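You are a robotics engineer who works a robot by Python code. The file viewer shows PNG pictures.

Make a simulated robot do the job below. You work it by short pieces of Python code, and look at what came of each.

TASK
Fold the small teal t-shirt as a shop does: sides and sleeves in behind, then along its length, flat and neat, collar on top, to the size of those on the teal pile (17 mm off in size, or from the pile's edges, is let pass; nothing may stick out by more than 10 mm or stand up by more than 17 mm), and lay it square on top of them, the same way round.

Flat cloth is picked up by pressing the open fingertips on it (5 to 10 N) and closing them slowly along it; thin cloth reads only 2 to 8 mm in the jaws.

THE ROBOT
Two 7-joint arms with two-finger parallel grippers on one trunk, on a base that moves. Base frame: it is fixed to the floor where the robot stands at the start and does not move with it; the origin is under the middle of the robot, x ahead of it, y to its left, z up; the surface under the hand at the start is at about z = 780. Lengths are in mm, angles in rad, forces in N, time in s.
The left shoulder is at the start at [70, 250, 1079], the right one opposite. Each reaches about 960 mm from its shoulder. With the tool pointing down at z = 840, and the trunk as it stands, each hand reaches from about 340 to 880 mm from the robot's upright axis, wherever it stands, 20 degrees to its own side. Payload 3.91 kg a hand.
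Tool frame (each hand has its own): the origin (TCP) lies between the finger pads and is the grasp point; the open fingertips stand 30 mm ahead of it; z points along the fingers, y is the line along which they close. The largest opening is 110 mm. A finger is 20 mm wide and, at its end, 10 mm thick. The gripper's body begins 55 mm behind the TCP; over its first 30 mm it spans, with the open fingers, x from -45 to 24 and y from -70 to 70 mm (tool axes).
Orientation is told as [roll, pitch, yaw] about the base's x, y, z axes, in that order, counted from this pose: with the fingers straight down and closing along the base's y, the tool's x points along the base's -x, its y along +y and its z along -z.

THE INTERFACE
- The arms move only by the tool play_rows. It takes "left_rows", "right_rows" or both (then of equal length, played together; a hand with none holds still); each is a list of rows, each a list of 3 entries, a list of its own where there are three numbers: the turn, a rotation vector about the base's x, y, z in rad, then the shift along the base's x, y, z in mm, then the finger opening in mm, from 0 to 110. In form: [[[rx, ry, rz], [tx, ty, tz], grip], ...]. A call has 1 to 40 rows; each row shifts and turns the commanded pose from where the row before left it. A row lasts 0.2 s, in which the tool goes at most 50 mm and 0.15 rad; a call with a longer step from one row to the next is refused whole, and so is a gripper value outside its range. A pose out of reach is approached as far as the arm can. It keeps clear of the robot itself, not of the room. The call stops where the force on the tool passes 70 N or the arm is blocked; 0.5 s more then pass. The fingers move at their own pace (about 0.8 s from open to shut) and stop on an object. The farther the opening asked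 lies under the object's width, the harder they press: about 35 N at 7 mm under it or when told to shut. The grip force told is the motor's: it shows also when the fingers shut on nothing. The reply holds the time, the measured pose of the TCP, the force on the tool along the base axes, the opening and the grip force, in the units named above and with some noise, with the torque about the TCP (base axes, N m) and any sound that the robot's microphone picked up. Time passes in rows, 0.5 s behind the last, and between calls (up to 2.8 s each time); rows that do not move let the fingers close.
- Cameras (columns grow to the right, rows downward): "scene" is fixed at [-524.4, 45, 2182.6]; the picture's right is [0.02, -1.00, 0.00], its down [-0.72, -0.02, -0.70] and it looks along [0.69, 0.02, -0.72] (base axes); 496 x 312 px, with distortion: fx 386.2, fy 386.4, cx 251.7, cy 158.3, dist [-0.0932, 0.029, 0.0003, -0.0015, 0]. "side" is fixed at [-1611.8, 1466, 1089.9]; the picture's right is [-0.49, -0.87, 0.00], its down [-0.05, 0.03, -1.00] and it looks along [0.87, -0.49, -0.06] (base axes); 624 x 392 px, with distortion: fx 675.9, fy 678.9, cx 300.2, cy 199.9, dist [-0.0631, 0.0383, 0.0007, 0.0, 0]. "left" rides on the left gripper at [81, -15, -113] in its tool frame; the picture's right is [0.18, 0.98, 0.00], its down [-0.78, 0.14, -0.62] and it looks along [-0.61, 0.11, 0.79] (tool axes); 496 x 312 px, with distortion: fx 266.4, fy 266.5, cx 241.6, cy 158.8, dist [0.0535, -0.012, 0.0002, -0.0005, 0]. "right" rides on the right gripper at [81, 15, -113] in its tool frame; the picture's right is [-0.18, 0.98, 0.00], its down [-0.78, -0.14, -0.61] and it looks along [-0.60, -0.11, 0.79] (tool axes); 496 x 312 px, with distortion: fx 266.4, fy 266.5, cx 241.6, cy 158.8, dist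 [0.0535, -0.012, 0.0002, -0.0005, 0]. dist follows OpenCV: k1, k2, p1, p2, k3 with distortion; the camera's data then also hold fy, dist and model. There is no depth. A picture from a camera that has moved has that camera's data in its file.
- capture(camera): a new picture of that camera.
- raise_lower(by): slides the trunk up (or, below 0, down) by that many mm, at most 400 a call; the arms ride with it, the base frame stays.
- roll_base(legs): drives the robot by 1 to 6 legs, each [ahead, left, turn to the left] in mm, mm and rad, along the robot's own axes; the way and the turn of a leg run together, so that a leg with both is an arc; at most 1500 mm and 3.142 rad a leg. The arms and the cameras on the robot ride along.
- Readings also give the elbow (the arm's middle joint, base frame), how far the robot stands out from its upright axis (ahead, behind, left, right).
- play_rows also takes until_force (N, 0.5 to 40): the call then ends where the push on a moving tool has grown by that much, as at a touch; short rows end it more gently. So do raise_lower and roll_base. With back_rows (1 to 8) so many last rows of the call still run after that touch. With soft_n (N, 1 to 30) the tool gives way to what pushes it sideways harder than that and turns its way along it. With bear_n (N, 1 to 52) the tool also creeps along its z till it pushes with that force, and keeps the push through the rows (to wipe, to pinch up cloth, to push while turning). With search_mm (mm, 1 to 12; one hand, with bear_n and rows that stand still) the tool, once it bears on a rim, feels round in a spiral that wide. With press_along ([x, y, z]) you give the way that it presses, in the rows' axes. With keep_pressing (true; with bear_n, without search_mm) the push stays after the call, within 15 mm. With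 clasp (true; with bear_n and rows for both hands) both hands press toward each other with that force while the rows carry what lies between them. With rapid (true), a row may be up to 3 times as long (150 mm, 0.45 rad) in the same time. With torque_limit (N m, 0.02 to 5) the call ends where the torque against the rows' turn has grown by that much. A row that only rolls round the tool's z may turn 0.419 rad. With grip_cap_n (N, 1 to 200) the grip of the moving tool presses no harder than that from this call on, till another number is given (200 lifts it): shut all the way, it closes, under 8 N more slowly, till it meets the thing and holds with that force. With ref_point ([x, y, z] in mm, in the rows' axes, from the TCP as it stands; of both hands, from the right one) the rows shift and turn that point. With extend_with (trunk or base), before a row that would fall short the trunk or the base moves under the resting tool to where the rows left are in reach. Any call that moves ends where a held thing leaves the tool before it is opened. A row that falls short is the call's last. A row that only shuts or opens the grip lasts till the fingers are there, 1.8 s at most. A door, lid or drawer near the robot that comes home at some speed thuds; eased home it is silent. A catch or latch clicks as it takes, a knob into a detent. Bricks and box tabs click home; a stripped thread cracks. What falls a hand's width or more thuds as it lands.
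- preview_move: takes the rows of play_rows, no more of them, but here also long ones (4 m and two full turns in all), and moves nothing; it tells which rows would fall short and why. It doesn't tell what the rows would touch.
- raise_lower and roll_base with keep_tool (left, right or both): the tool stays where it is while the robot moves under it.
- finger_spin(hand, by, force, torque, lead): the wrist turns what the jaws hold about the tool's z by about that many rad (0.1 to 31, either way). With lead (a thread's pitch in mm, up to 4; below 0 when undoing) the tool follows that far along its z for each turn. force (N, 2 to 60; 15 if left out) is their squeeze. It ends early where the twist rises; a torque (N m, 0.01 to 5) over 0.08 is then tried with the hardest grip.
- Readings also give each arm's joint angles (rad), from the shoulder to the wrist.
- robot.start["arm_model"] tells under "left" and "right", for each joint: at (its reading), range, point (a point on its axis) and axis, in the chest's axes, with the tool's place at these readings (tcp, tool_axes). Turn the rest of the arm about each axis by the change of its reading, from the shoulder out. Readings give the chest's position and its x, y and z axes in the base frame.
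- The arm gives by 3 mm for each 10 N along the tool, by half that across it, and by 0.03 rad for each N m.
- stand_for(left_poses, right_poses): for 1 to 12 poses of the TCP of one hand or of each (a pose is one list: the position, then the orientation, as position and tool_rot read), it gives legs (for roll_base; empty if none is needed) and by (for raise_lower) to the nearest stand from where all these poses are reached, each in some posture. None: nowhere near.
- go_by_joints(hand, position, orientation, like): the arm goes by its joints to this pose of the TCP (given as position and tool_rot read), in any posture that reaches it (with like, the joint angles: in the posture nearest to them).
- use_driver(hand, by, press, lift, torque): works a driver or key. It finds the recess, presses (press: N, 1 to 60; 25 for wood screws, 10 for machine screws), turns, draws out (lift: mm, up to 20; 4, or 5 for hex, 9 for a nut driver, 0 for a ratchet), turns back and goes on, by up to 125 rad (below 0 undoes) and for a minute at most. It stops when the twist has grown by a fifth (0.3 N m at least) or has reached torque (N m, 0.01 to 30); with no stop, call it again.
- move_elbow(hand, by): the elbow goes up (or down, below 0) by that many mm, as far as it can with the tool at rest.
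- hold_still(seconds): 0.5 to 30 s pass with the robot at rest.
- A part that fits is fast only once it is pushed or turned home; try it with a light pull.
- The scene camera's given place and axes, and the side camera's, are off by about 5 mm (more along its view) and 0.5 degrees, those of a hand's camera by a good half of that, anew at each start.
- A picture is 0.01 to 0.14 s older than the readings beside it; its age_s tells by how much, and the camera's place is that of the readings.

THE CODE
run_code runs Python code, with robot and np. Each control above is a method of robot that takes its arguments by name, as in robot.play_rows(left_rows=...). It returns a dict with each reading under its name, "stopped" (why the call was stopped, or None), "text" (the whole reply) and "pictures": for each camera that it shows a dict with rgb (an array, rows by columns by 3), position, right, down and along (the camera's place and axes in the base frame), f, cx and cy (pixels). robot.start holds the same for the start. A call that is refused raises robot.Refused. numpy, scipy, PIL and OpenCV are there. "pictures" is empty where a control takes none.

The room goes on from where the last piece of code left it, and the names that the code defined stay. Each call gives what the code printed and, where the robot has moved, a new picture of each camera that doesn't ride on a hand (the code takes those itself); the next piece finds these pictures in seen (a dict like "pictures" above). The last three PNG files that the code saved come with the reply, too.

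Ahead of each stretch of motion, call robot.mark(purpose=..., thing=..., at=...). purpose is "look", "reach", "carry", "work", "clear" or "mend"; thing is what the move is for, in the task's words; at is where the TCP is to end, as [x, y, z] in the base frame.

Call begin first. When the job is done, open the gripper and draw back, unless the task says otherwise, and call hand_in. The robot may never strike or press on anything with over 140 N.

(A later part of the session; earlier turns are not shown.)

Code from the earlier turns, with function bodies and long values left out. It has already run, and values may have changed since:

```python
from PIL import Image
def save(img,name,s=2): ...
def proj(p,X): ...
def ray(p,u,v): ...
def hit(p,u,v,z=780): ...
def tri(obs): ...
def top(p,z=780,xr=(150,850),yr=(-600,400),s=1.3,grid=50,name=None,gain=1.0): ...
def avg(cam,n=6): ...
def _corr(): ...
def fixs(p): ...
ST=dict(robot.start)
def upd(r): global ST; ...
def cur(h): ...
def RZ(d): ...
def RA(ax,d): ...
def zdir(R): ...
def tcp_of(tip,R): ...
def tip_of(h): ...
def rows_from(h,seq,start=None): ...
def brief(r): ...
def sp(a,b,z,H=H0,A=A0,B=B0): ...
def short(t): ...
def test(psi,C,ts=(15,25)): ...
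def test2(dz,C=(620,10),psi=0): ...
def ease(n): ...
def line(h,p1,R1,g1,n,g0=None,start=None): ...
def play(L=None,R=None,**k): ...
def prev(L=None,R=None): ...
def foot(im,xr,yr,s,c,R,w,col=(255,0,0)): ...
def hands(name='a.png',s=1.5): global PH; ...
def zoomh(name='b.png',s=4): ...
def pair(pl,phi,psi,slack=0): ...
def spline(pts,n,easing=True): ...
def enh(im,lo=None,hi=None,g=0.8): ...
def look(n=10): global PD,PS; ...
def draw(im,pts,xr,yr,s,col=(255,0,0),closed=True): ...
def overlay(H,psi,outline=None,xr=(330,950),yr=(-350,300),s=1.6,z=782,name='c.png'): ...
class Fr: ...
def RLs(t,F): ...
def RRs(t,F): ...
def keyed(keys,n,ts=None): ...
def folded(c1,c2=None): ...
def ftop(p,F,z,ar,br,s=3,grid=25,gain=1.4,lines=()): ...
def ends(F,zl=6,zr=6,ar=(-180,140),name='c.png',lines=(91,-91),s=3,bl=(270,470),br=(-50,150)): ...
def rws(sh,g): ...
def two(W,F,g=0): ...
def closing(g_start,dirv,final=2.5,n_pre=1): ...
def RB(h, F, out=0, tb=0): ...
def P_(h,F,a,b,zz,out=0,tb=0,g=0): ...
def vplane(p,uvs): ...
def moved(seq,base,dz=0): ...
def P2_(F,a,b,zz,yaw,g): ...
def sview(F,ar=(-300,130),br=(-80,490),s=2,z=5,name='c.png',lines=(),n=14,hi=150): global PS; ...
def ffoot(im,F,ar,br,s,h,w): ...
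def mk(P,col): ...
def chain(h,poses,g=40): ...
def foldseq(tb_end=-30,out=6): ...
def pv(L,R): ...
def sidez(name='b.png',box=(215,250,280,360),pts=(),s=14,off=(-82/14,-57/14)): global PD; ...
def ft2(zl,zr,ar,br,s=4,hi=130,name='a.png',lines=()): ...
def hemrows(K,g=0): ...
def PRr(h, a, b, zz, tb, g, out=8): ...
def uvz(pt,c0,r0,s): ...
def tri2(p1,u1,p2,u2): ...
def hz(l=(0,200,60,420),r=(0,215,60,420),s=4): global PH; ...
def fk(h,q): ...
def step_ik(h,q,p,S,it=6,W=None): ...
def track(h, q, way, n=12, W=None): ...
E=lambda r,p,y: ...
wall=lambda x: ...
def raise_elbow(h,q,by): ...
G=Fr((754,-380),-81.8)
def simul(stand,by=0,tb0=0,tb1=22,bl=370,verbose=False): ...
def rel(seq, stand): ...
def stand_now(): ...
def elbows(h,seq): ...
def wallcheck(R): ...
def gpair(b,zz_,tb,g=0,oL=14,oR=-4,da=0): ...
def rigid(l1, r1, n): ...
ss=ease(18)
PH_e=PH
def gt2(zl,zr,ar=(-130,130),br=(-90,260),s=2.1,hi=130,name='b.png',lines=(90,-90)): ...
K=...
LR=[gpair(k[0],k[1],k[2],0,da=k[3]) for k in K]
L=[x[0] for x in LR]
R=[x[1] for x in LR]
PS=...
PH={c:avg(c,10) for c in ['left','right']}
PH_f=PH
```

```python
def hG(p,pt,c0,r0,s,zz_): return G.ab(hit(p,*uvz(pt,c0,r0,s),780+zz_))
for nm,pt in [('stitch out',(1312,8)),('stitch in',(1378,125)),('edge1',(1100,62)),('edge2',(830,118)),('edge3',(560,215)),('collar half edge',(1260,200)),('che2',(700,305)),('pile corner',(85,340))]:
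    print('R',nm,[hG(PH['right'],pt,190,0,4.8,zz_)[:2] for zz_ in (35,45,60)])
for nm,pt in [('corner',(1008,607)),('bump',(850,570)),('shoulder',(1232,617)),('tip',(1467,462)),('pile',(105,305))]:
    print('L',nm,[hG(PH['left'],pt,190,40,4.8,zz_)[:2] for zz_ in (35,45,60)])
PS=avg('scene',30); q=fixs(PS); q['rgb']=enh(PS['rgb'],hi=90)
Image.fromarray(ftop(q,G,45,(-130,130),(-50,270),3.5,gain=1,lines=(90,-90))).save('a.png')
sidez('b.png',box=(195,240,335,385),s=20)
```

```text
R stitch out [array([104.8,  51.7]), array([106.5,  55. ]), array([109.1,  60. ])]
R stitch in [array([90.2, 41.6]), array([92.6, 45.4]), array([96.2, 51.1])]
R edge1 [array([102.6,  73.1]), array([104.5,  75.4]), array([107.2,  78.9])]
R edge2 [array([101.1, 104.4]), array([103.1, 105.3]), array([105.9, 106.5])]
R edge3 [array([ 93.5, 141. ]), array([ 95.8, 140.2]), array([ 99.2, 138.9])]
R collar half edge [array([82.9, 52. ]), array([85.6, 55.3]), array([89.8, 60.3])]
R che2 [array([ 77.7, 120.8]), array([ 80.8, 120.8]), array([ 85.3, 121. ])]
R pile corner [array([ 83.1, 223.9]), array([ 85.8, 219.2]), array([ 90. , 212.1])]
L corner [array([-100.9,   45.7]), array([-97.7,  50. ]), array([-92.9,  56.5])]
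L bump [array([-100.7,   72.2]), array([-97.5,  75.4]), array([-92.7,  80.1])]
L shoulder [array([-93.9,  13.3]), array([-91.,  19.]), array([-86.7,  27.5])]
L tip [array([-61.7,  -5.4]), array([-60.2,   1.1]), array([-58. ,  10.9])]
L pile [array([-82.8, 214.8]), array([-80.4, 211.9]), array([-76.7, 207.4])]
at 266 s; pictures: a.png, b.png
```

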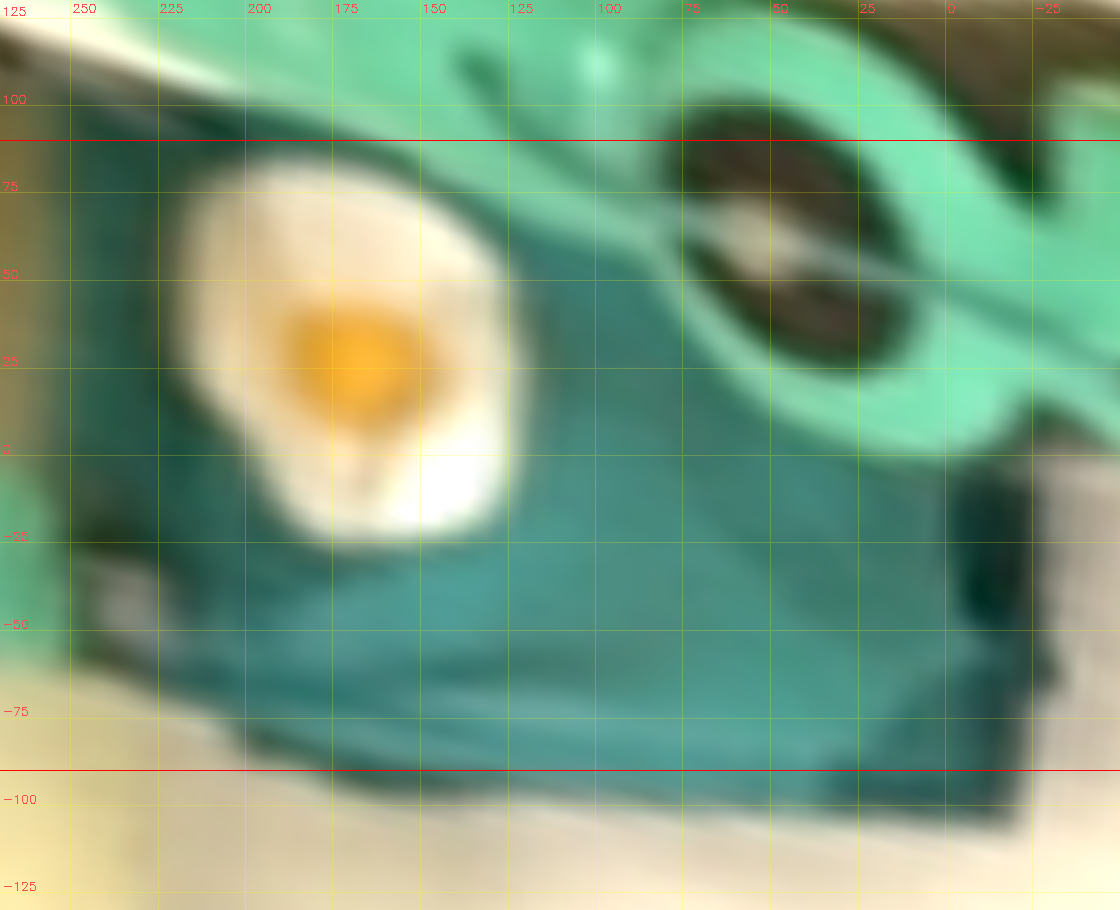

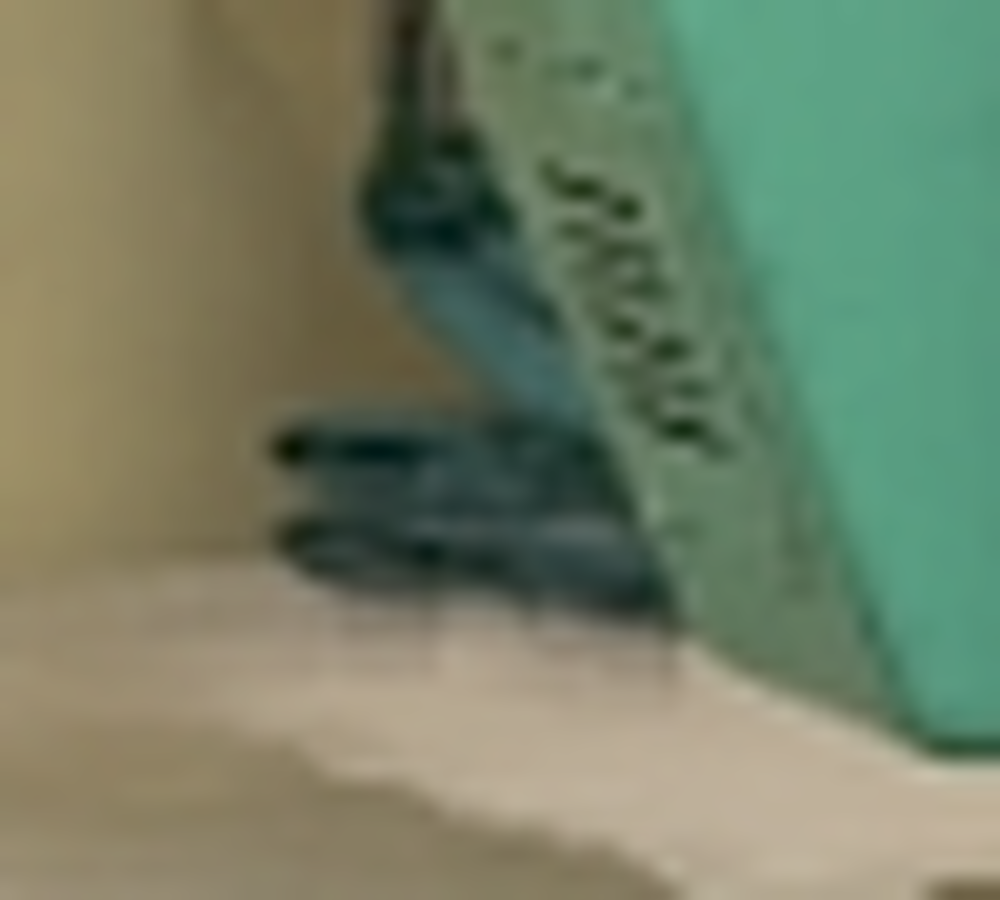

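```python
K=keyed([[172,110,15,2],[187,88,17,2],[197,70,19,2],[202,58,20,2]],7)
LR=[gpair(k[0],k[1],k[2],0,da=k[3]) for k in K]; L=[x[0] for x in LR]; R=[x[1] for x in LR]
wallcheck(R)
if prev(L,R):
    r=play(L,R); print(ST['right_elbow'],ST['chest position'])
    hands('a.png'); PH={c:avg(c,6) for c in ['left','right']}; PH_g=PH
    gt2(50,50,br=(-60,270),s=2.3)
    sidez('c.png',box=(195,240,335,385),s=20)
```

```text
elbow clear 343 cam clear 45 err 1462.6 last elbow [-119.   50.  905.]
right hand would fall short: row 2, 6 (row 2: joint 4 at its end (1 is at the shoulder); short by 8.0 mm and 0.0 rad; no clear posture reaches the last pose from here; it does with the base 100.0 mm ahead and 0.0 to the left; it does with the tool turned by [0.07, -0.524, 0.035] rad about the base axes)
at 266 s; pictures: scene, side
```

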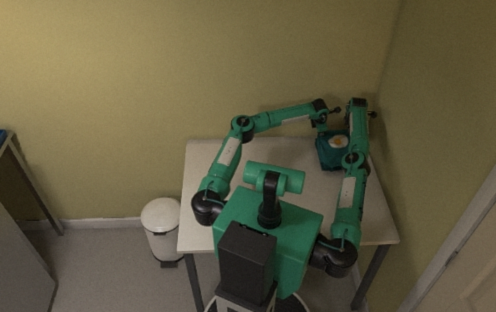

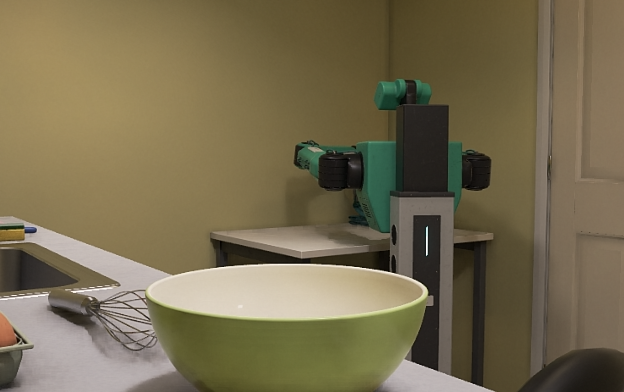

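```python
K=keyed([[172,110,15,2],[187,88,21,2],[197,70,25,2],[202,58,27,2]],7)
LR=[gpair(k[0],k[1],k[2],0,da=k[3]) for k in K]; L=[x[0] for x in LR]; R=[x[1] for x in LR]
wallcheck(R)
if prev(L,R):
    r=play(L,R); print(ST['right_elbow'],ST['chest position'],ST['right_joint angles'])
    hands('a.png'); PH={c:avg(c,6) for c in ['left','right']}; PH_g=PH
    gt2(50,50,br=(-60,270),s=2.3)
    sidez('c.png',box=(195,240,335,385),s=20)
```

```text
elbow clear 112 cam clear 44 err 0.0 last elbow [ 491. -396. 1071.]
every row is in reach
stopped: None clock 267.8
left [929.4, -276.1, 866.2] [-28.   12.7  91.6] F [-0.2, -1.2, 1.3] w 7.0 gf 13.3
right [948.8, -421.4, 864.1] [-27.    3.6  96.4] F [0.5, 1.6, 4.1] w 6.7 gf 14.0
[489.1, -406.1, 1079.1] [167.4, 16.7, 1038.8] [1.693, 0.066, -2.054, 0.553, -1.115, 0.955, 1.463]
at 273 s; pictures: scene, side, a.png, b.png, c.png
```

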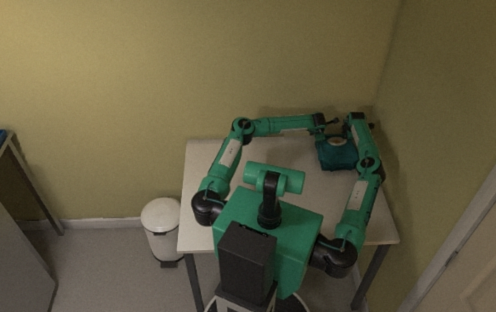

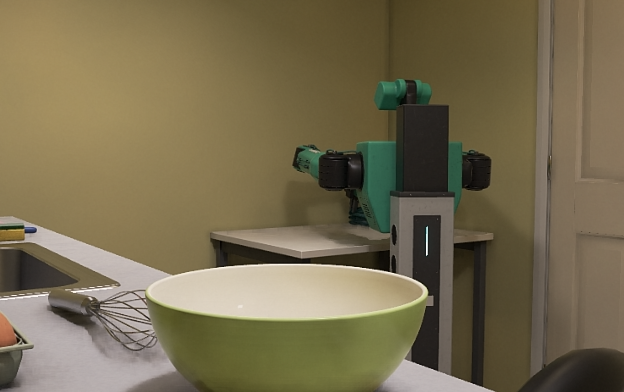

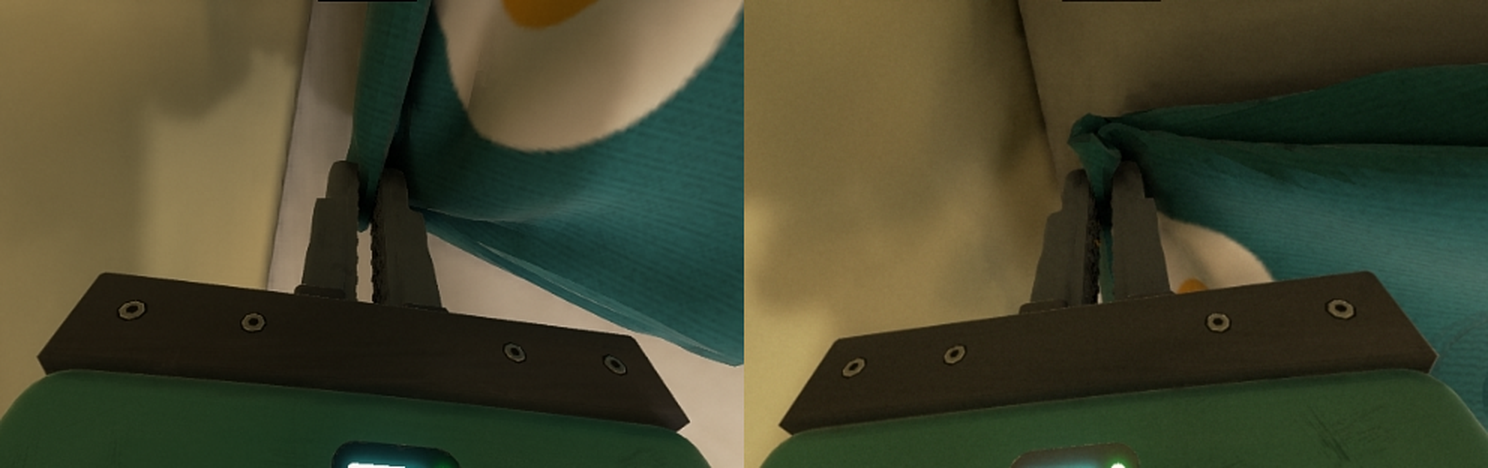

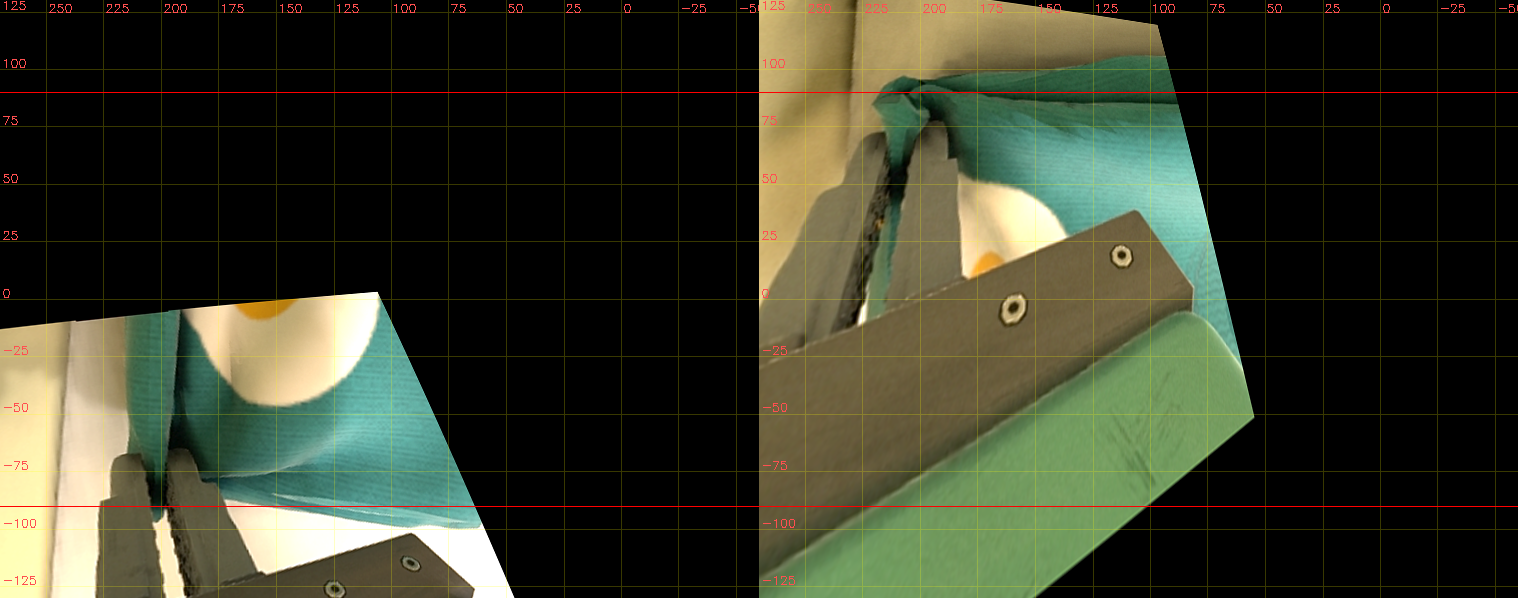

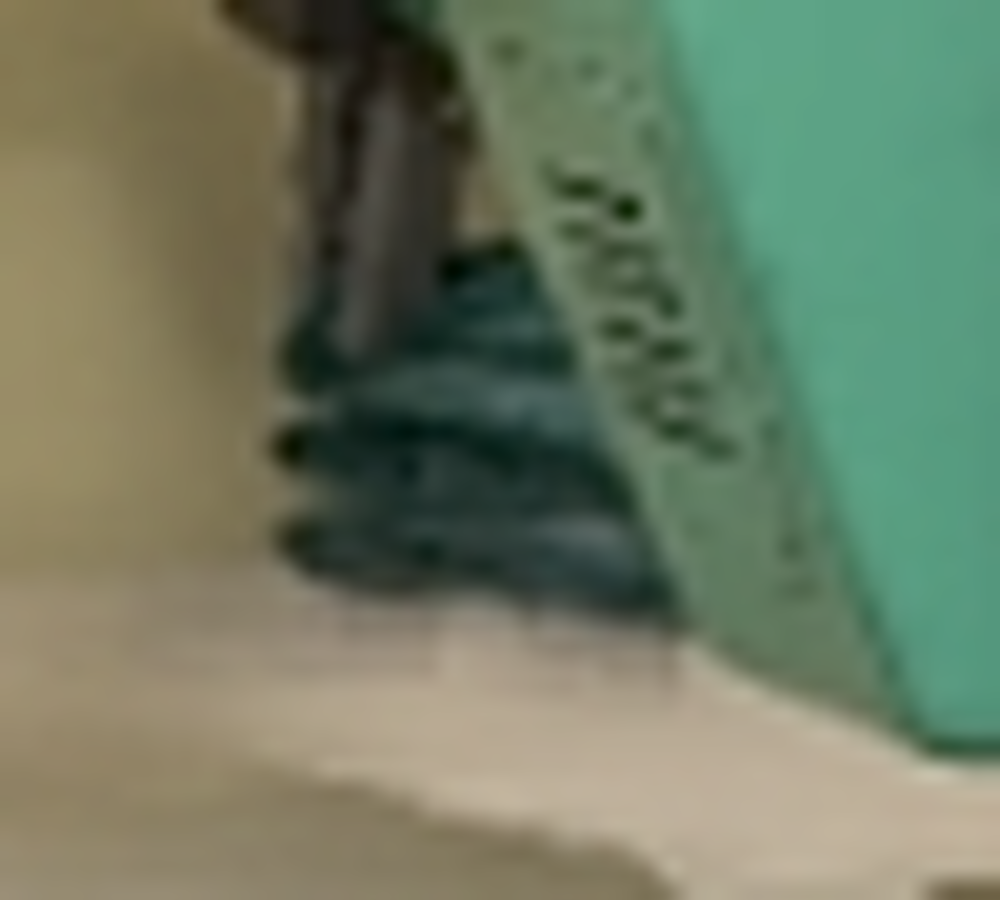

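```python
PS=avg('scene',30); q=fixs(PS); q['rgb']=enh(PS['rgb'],hi=90)
save(enh(PS['rgb'][105:185,295:385],hi=100),'a.png',11)
PH={c:avg(c,10) for c in ['left','right']}
save(enh(PH['right']['rgb'][20:200,190:496],hi=85),'b.png',4.6)
save(enh(PH['left']['rgb'][0:250,190:496],hi=100),'c.png',4)
```

```text
at 273 s; pictures: a.png, b.png, c.png
```

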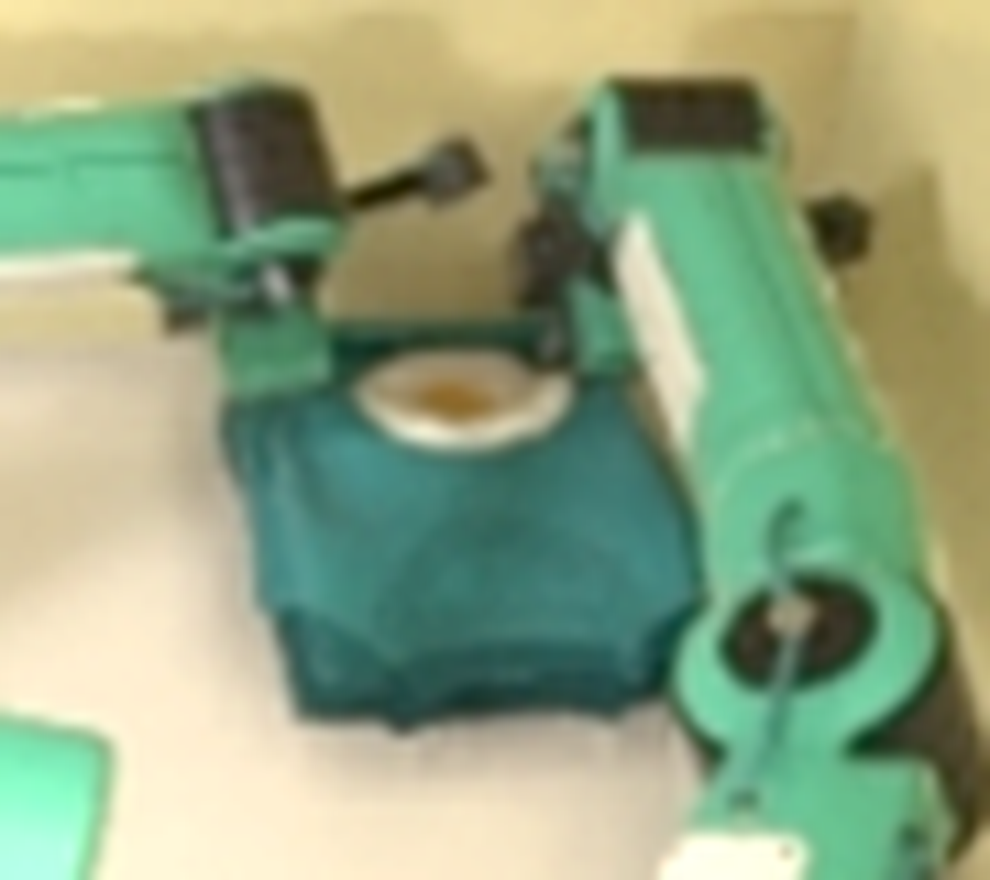

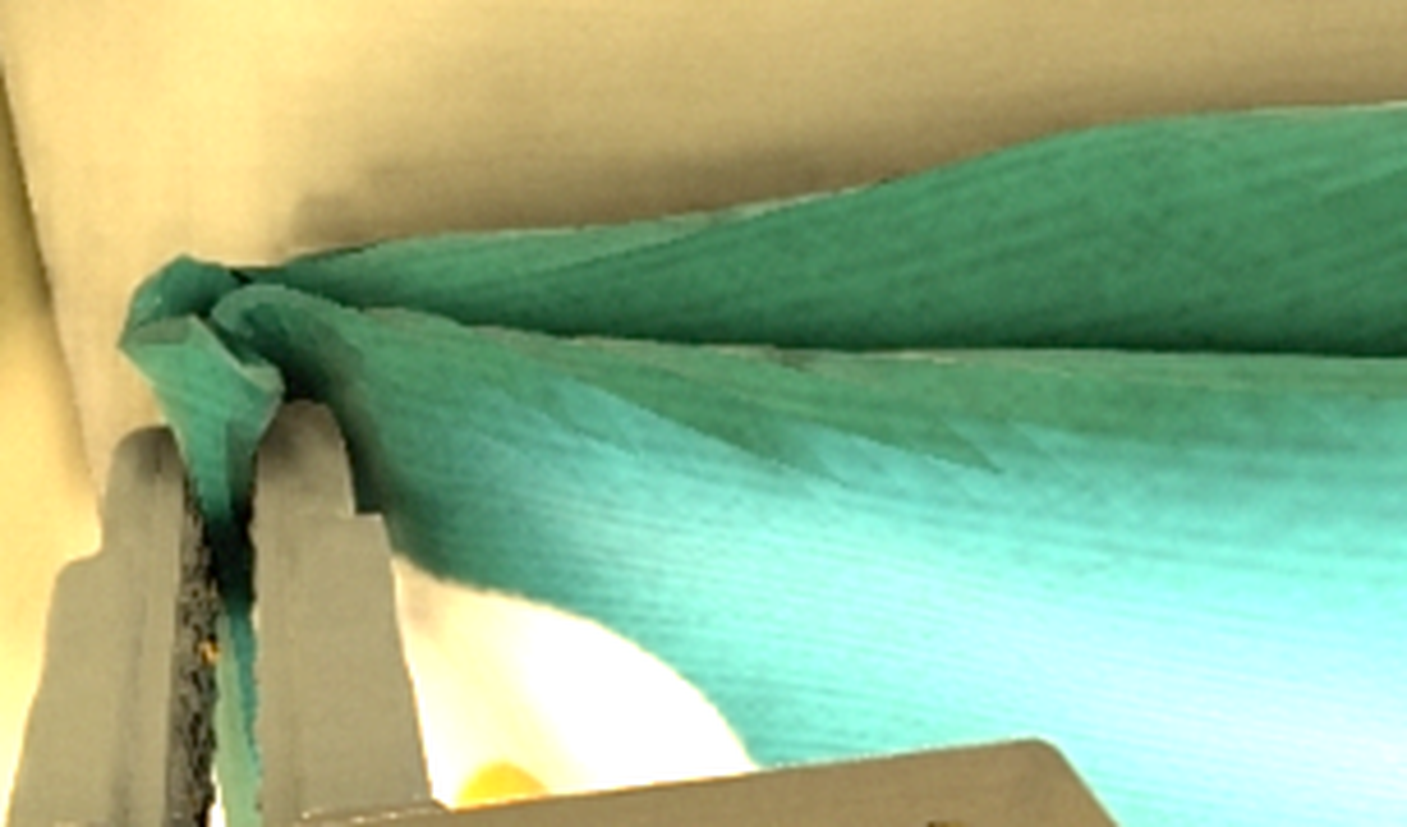

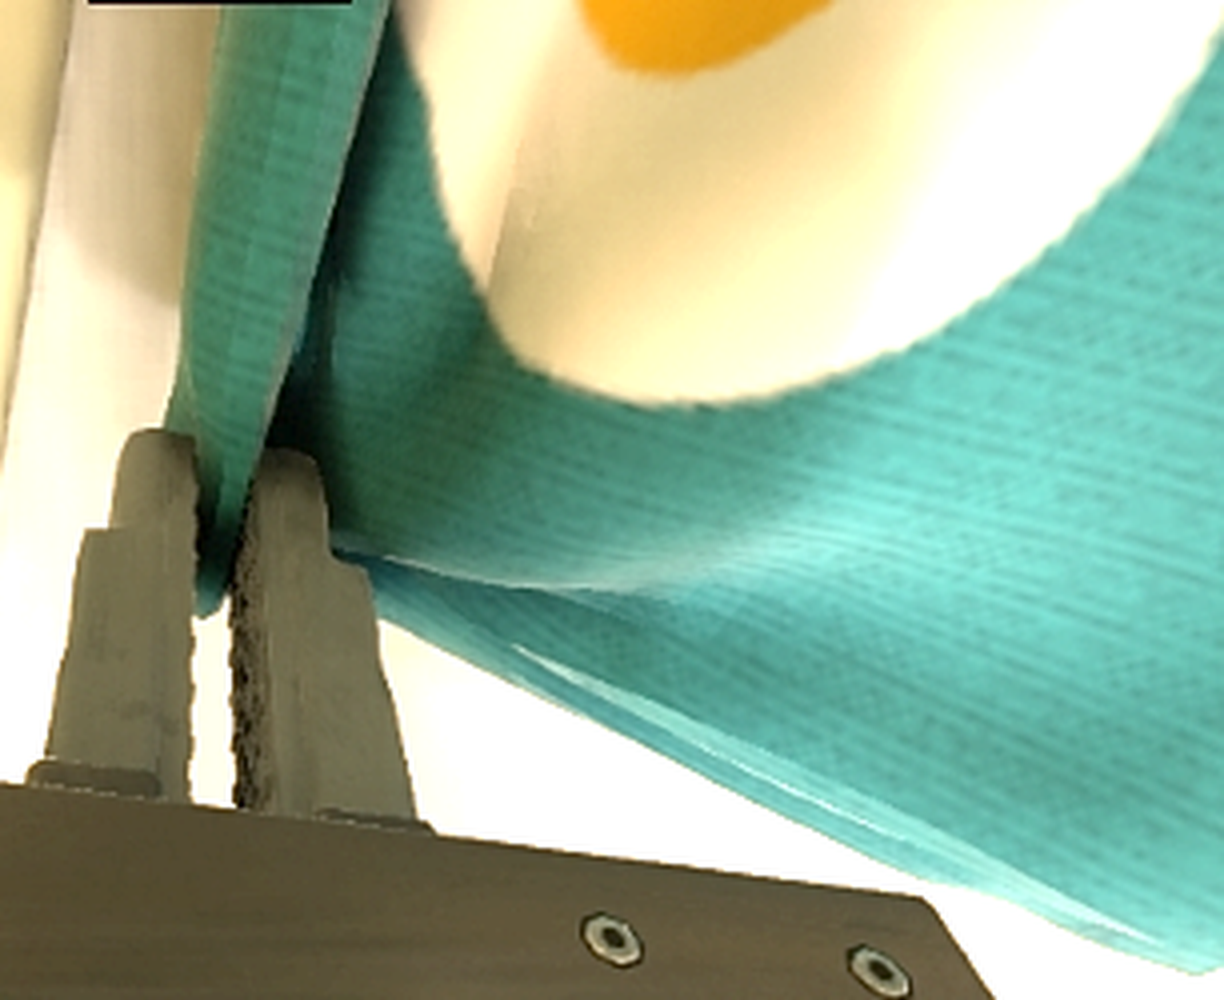

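```python
def PG(h,a,b,zz_,tb,g,out):
    S=RB(h,G,out,tb); y=RZ(G.psi).apply(RA([1,0,0],tb).apply([0,1,0]))
    return (tcp_of(G.p(a,b,zz_)+y*g/2,S),S,g)
robot.mark(purpose='clear',thing='folded small teal t-shirt',at=PG('left',-70,205,100,28,30,14)[0].round().tolist())
seq=[(199,57.5,27,16),(199,59,27,26),(200,60,27.5,32),(201,62,28,32)]
L=[PG('left',-70,b,zz_+1.5,tb,g,14) for b,zz_,tb,g in seq]; R=[PG('right',71.3,b,zz_-1,tb,g,-4) for b,zz_,tb,g in seq]
if prev(L,R):
    r=play(L,R)
    PH={c:avg(c,6) for c in ['left','right']}
    save(np.hstack([enh(PH['left']['rgb'][0:220,150:400],hi=100),enh(PH['right']['rgb'][0:220,150:400],hi=90)]),'a.png',3)
    sidez('c.png',box=(195,240,335,385),s=20)
```

```text
every row is in reach
stopped: None clock 274.7
left [942.4, -274.9, 876.6] [-28.4  12.   91.9] F [0.3, -0.2, -0.7] w 31.8 gf 0.1
right [961.3, -420.6, 873.8] [-28.1   3.5  96.4] F [0.2, 0.0, 0.4] w 31.4 gf 0.1
at 275 s; pictures: scene, side, a.png, c.png
```

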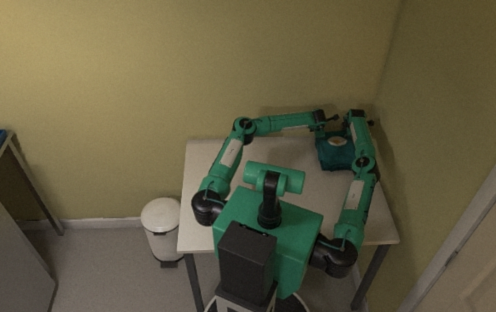

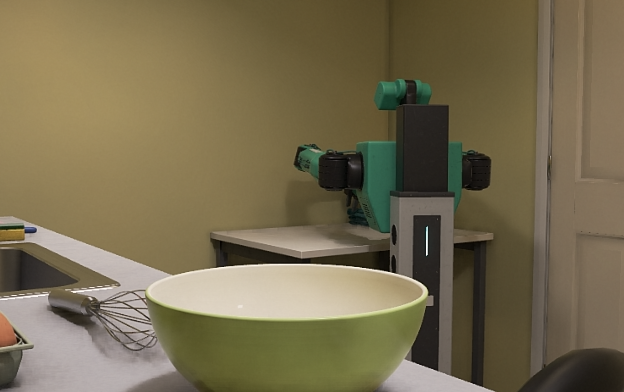

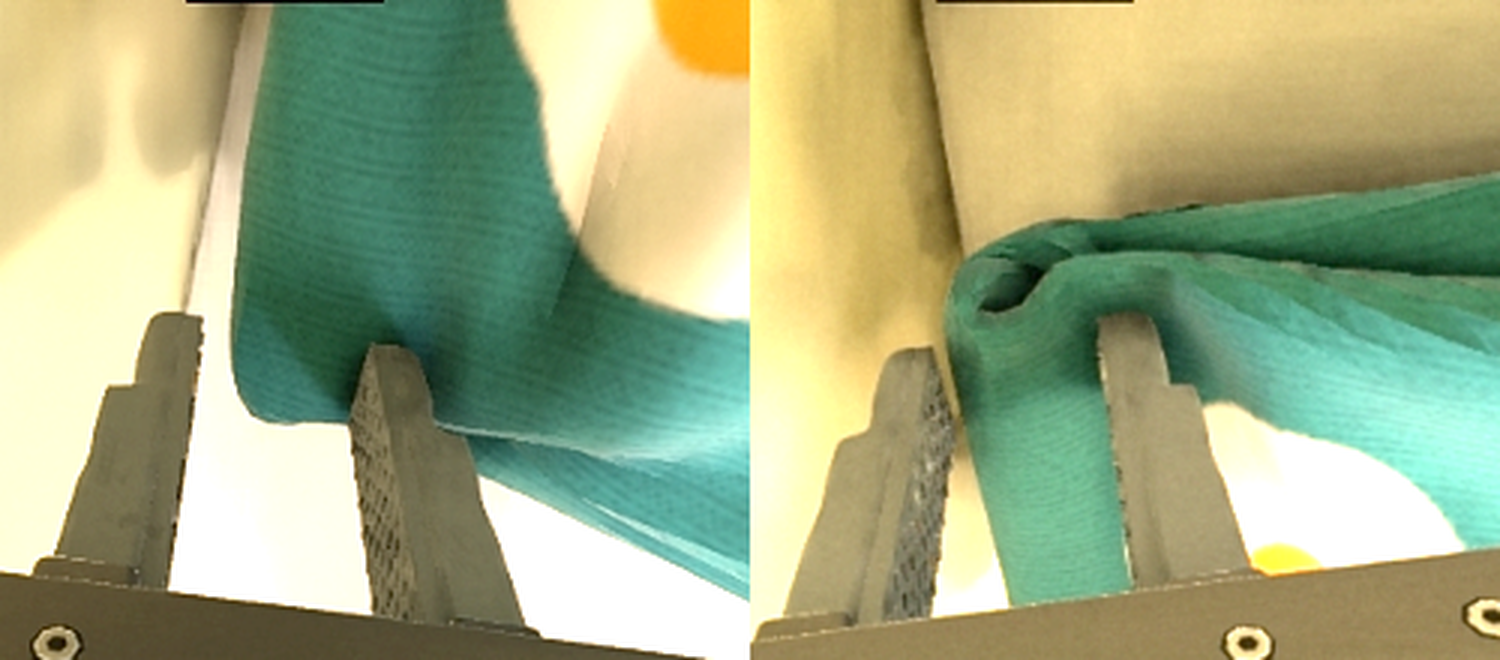

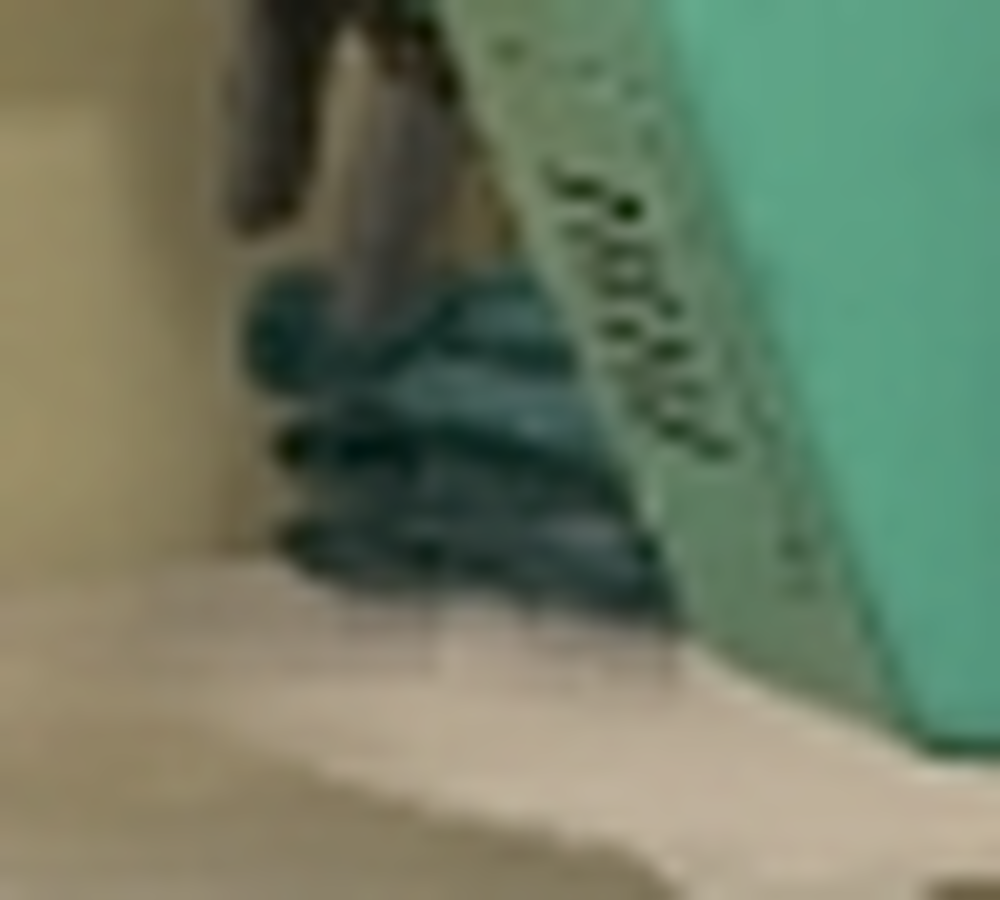

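```python
tl=G.ab(tip_of('left')); tr=G.ab(tip_of('right'))
KL=keyed([[*tl,14,28,32],[-72,tl[1]-8,105,14,26,34],[-88,165,150,10,17,44],[-100,120,170,6,6,50]],10,[0,.3,.68,1])
KR=keyed([[*tr,-4,28,32],[71,tr[1]-8,103,-4,26,34],[62,165,150,-3,17,44],[58,120,170,0,8,50]],10,[0,.3,.68,1])
L=[P_('left',G,*k) for k in KL]; R=[P_('right',G,*k) for k in KR]
wallcheck(R)
if prev(L,R):
    r=play(L,R); print(ST['right_elbow'])
    hands('a.png'); PH={c:avg(c,6) for c in ['left','right']}; PH_h=PH
    gt2(55,55,br=(-40,270),s=2.4)
    sidez('c.png',box=(195,240,335,385),s=20)
```

```text
elbow clear 113 cam clear 45 err 0.0 last elbow [ 478. -396. 1142.]
every row is in reach
stopped: None clock 278.1
left [855.4, -261.4, 979.9] [-6.2  5.9 97.5] F [-0.1, -0.3, -0.6] w 50.0 gf 0.0
right [877.8, -420.9, 978.4] [-8.   0.1 97.9] F [0.2, 0.2, 0.4] w 48.5 gf 0.0
[477.1, -400.1, 1150.1]
at 278 s; pictures: scene, side, a.png, b.png, c.png
```

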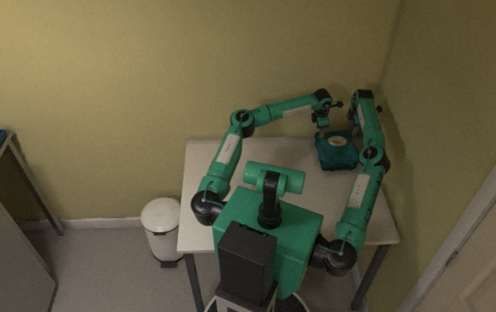

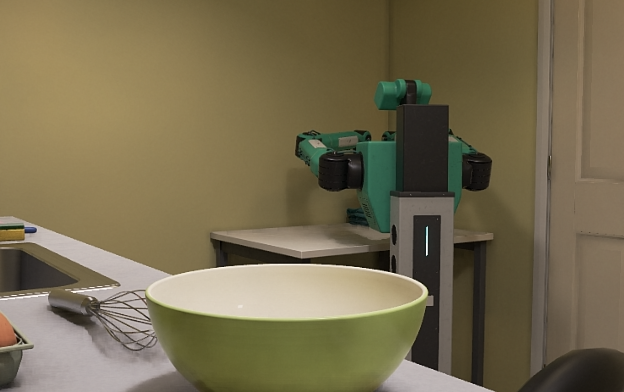

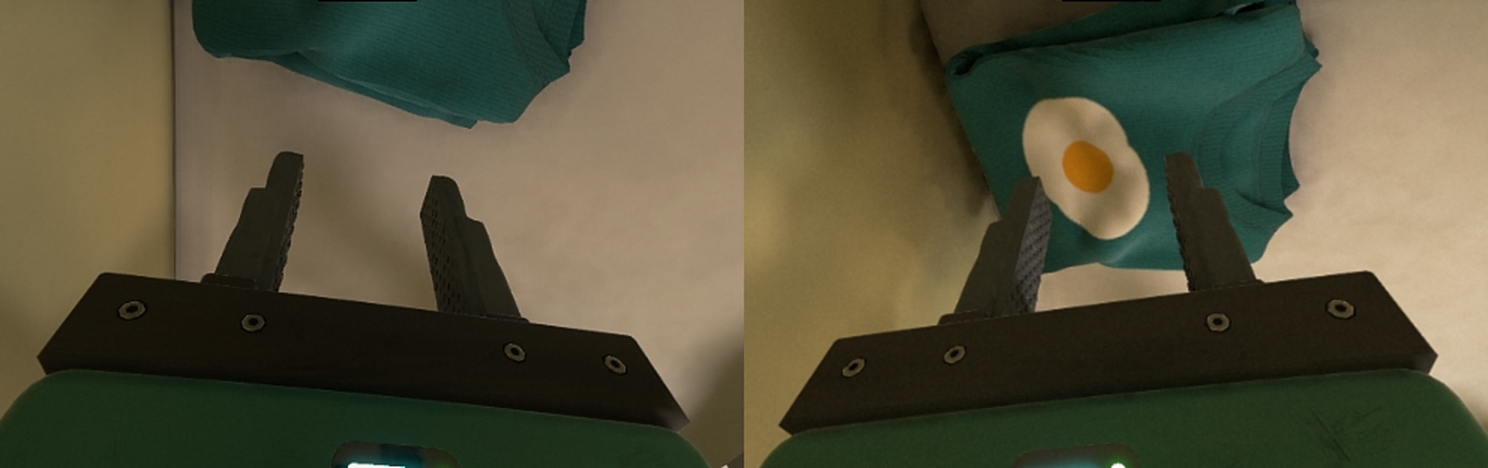

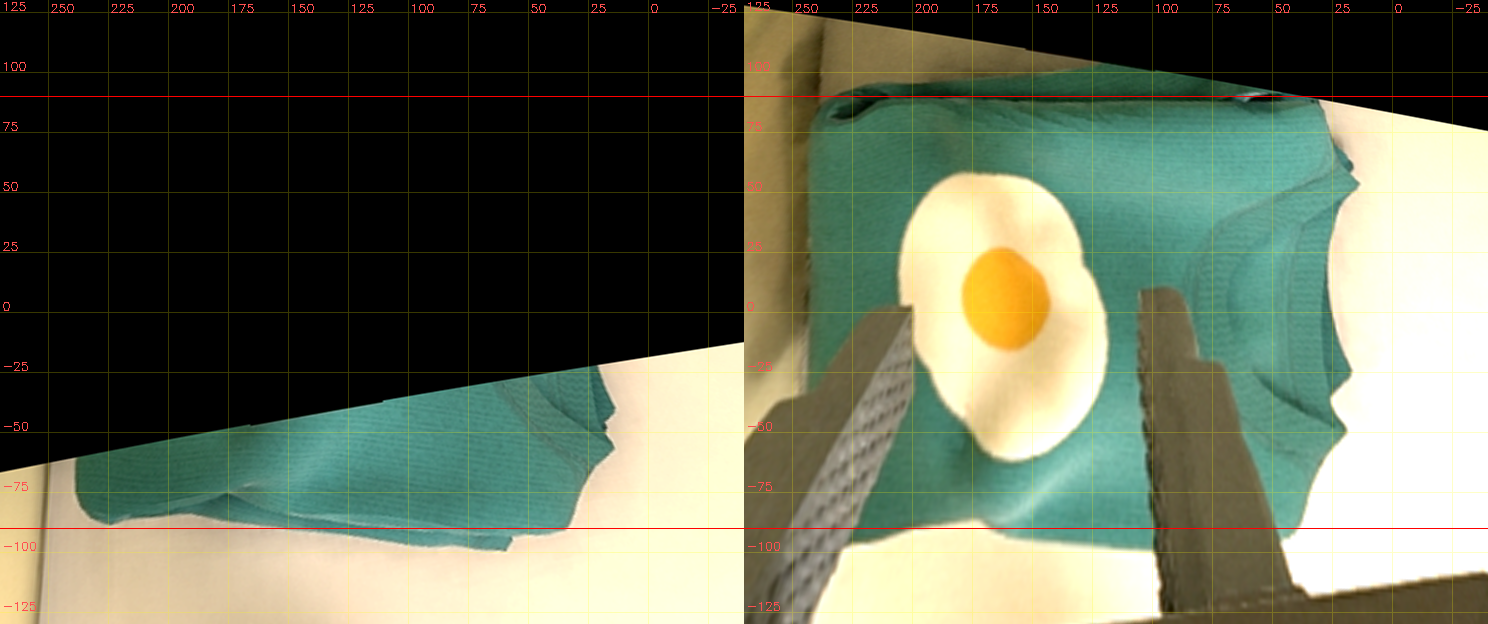

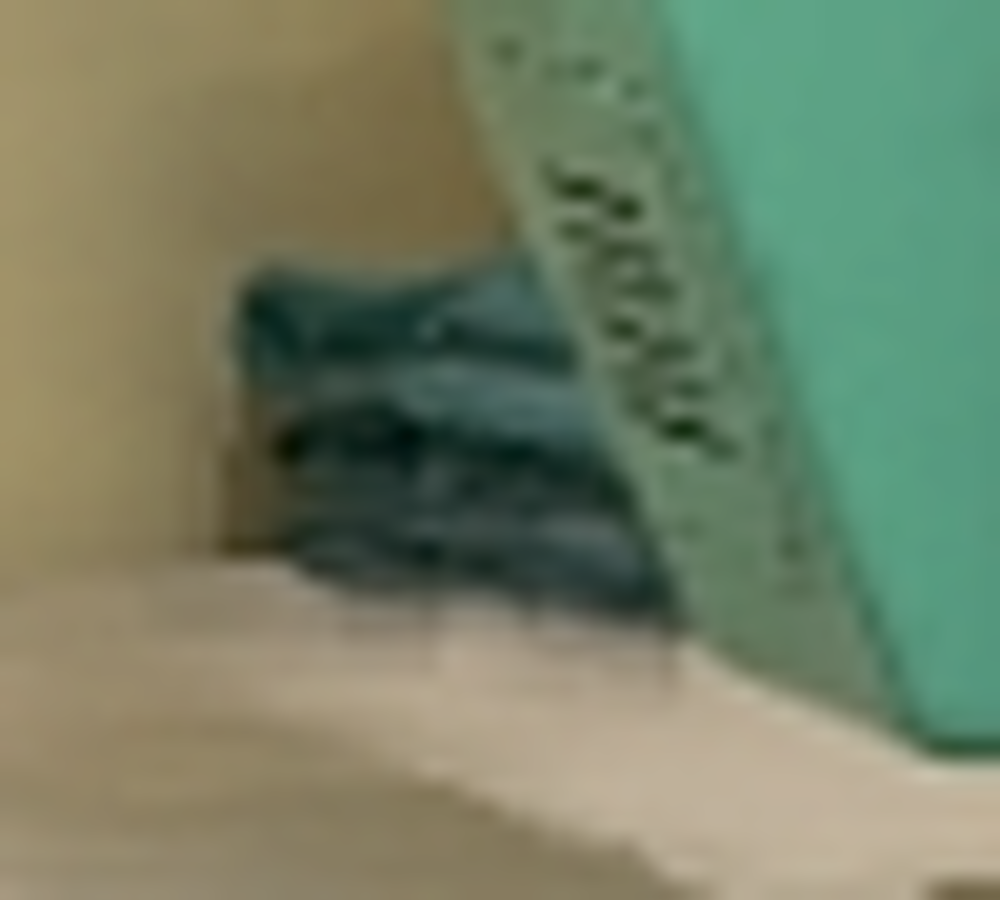

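```python
PH={c:avg(c,12) for c in ['left','right']}; PH_h=PH
save(enh(PH['right']['rgb'][0:195,120:400],hi=100),'a.png',5)
save(enh(PH['left']['rgb'][0:110,110:410],hi=100),'b.png',5)
save(enh(PH_e['right']['rgb'][20:195,10:260],hi=100),'c.png',5)
for nm,P in (('e',PH_e),('f',PH_f),('h',PH_h)): print(nm,G.ab(P['left']['position']),G.ab(P['right']['position']))
```

```text
e [-29.   -9.6 419.5] [141.2 -40.2 408.9]
f [-27.  145.4 266.9] [141.9 122.5 248.2]
h [-34.7 118.4 320.6] [139.2  86.2 308.3]
at 278 s; pictures: a.png, b.png, c.png
```

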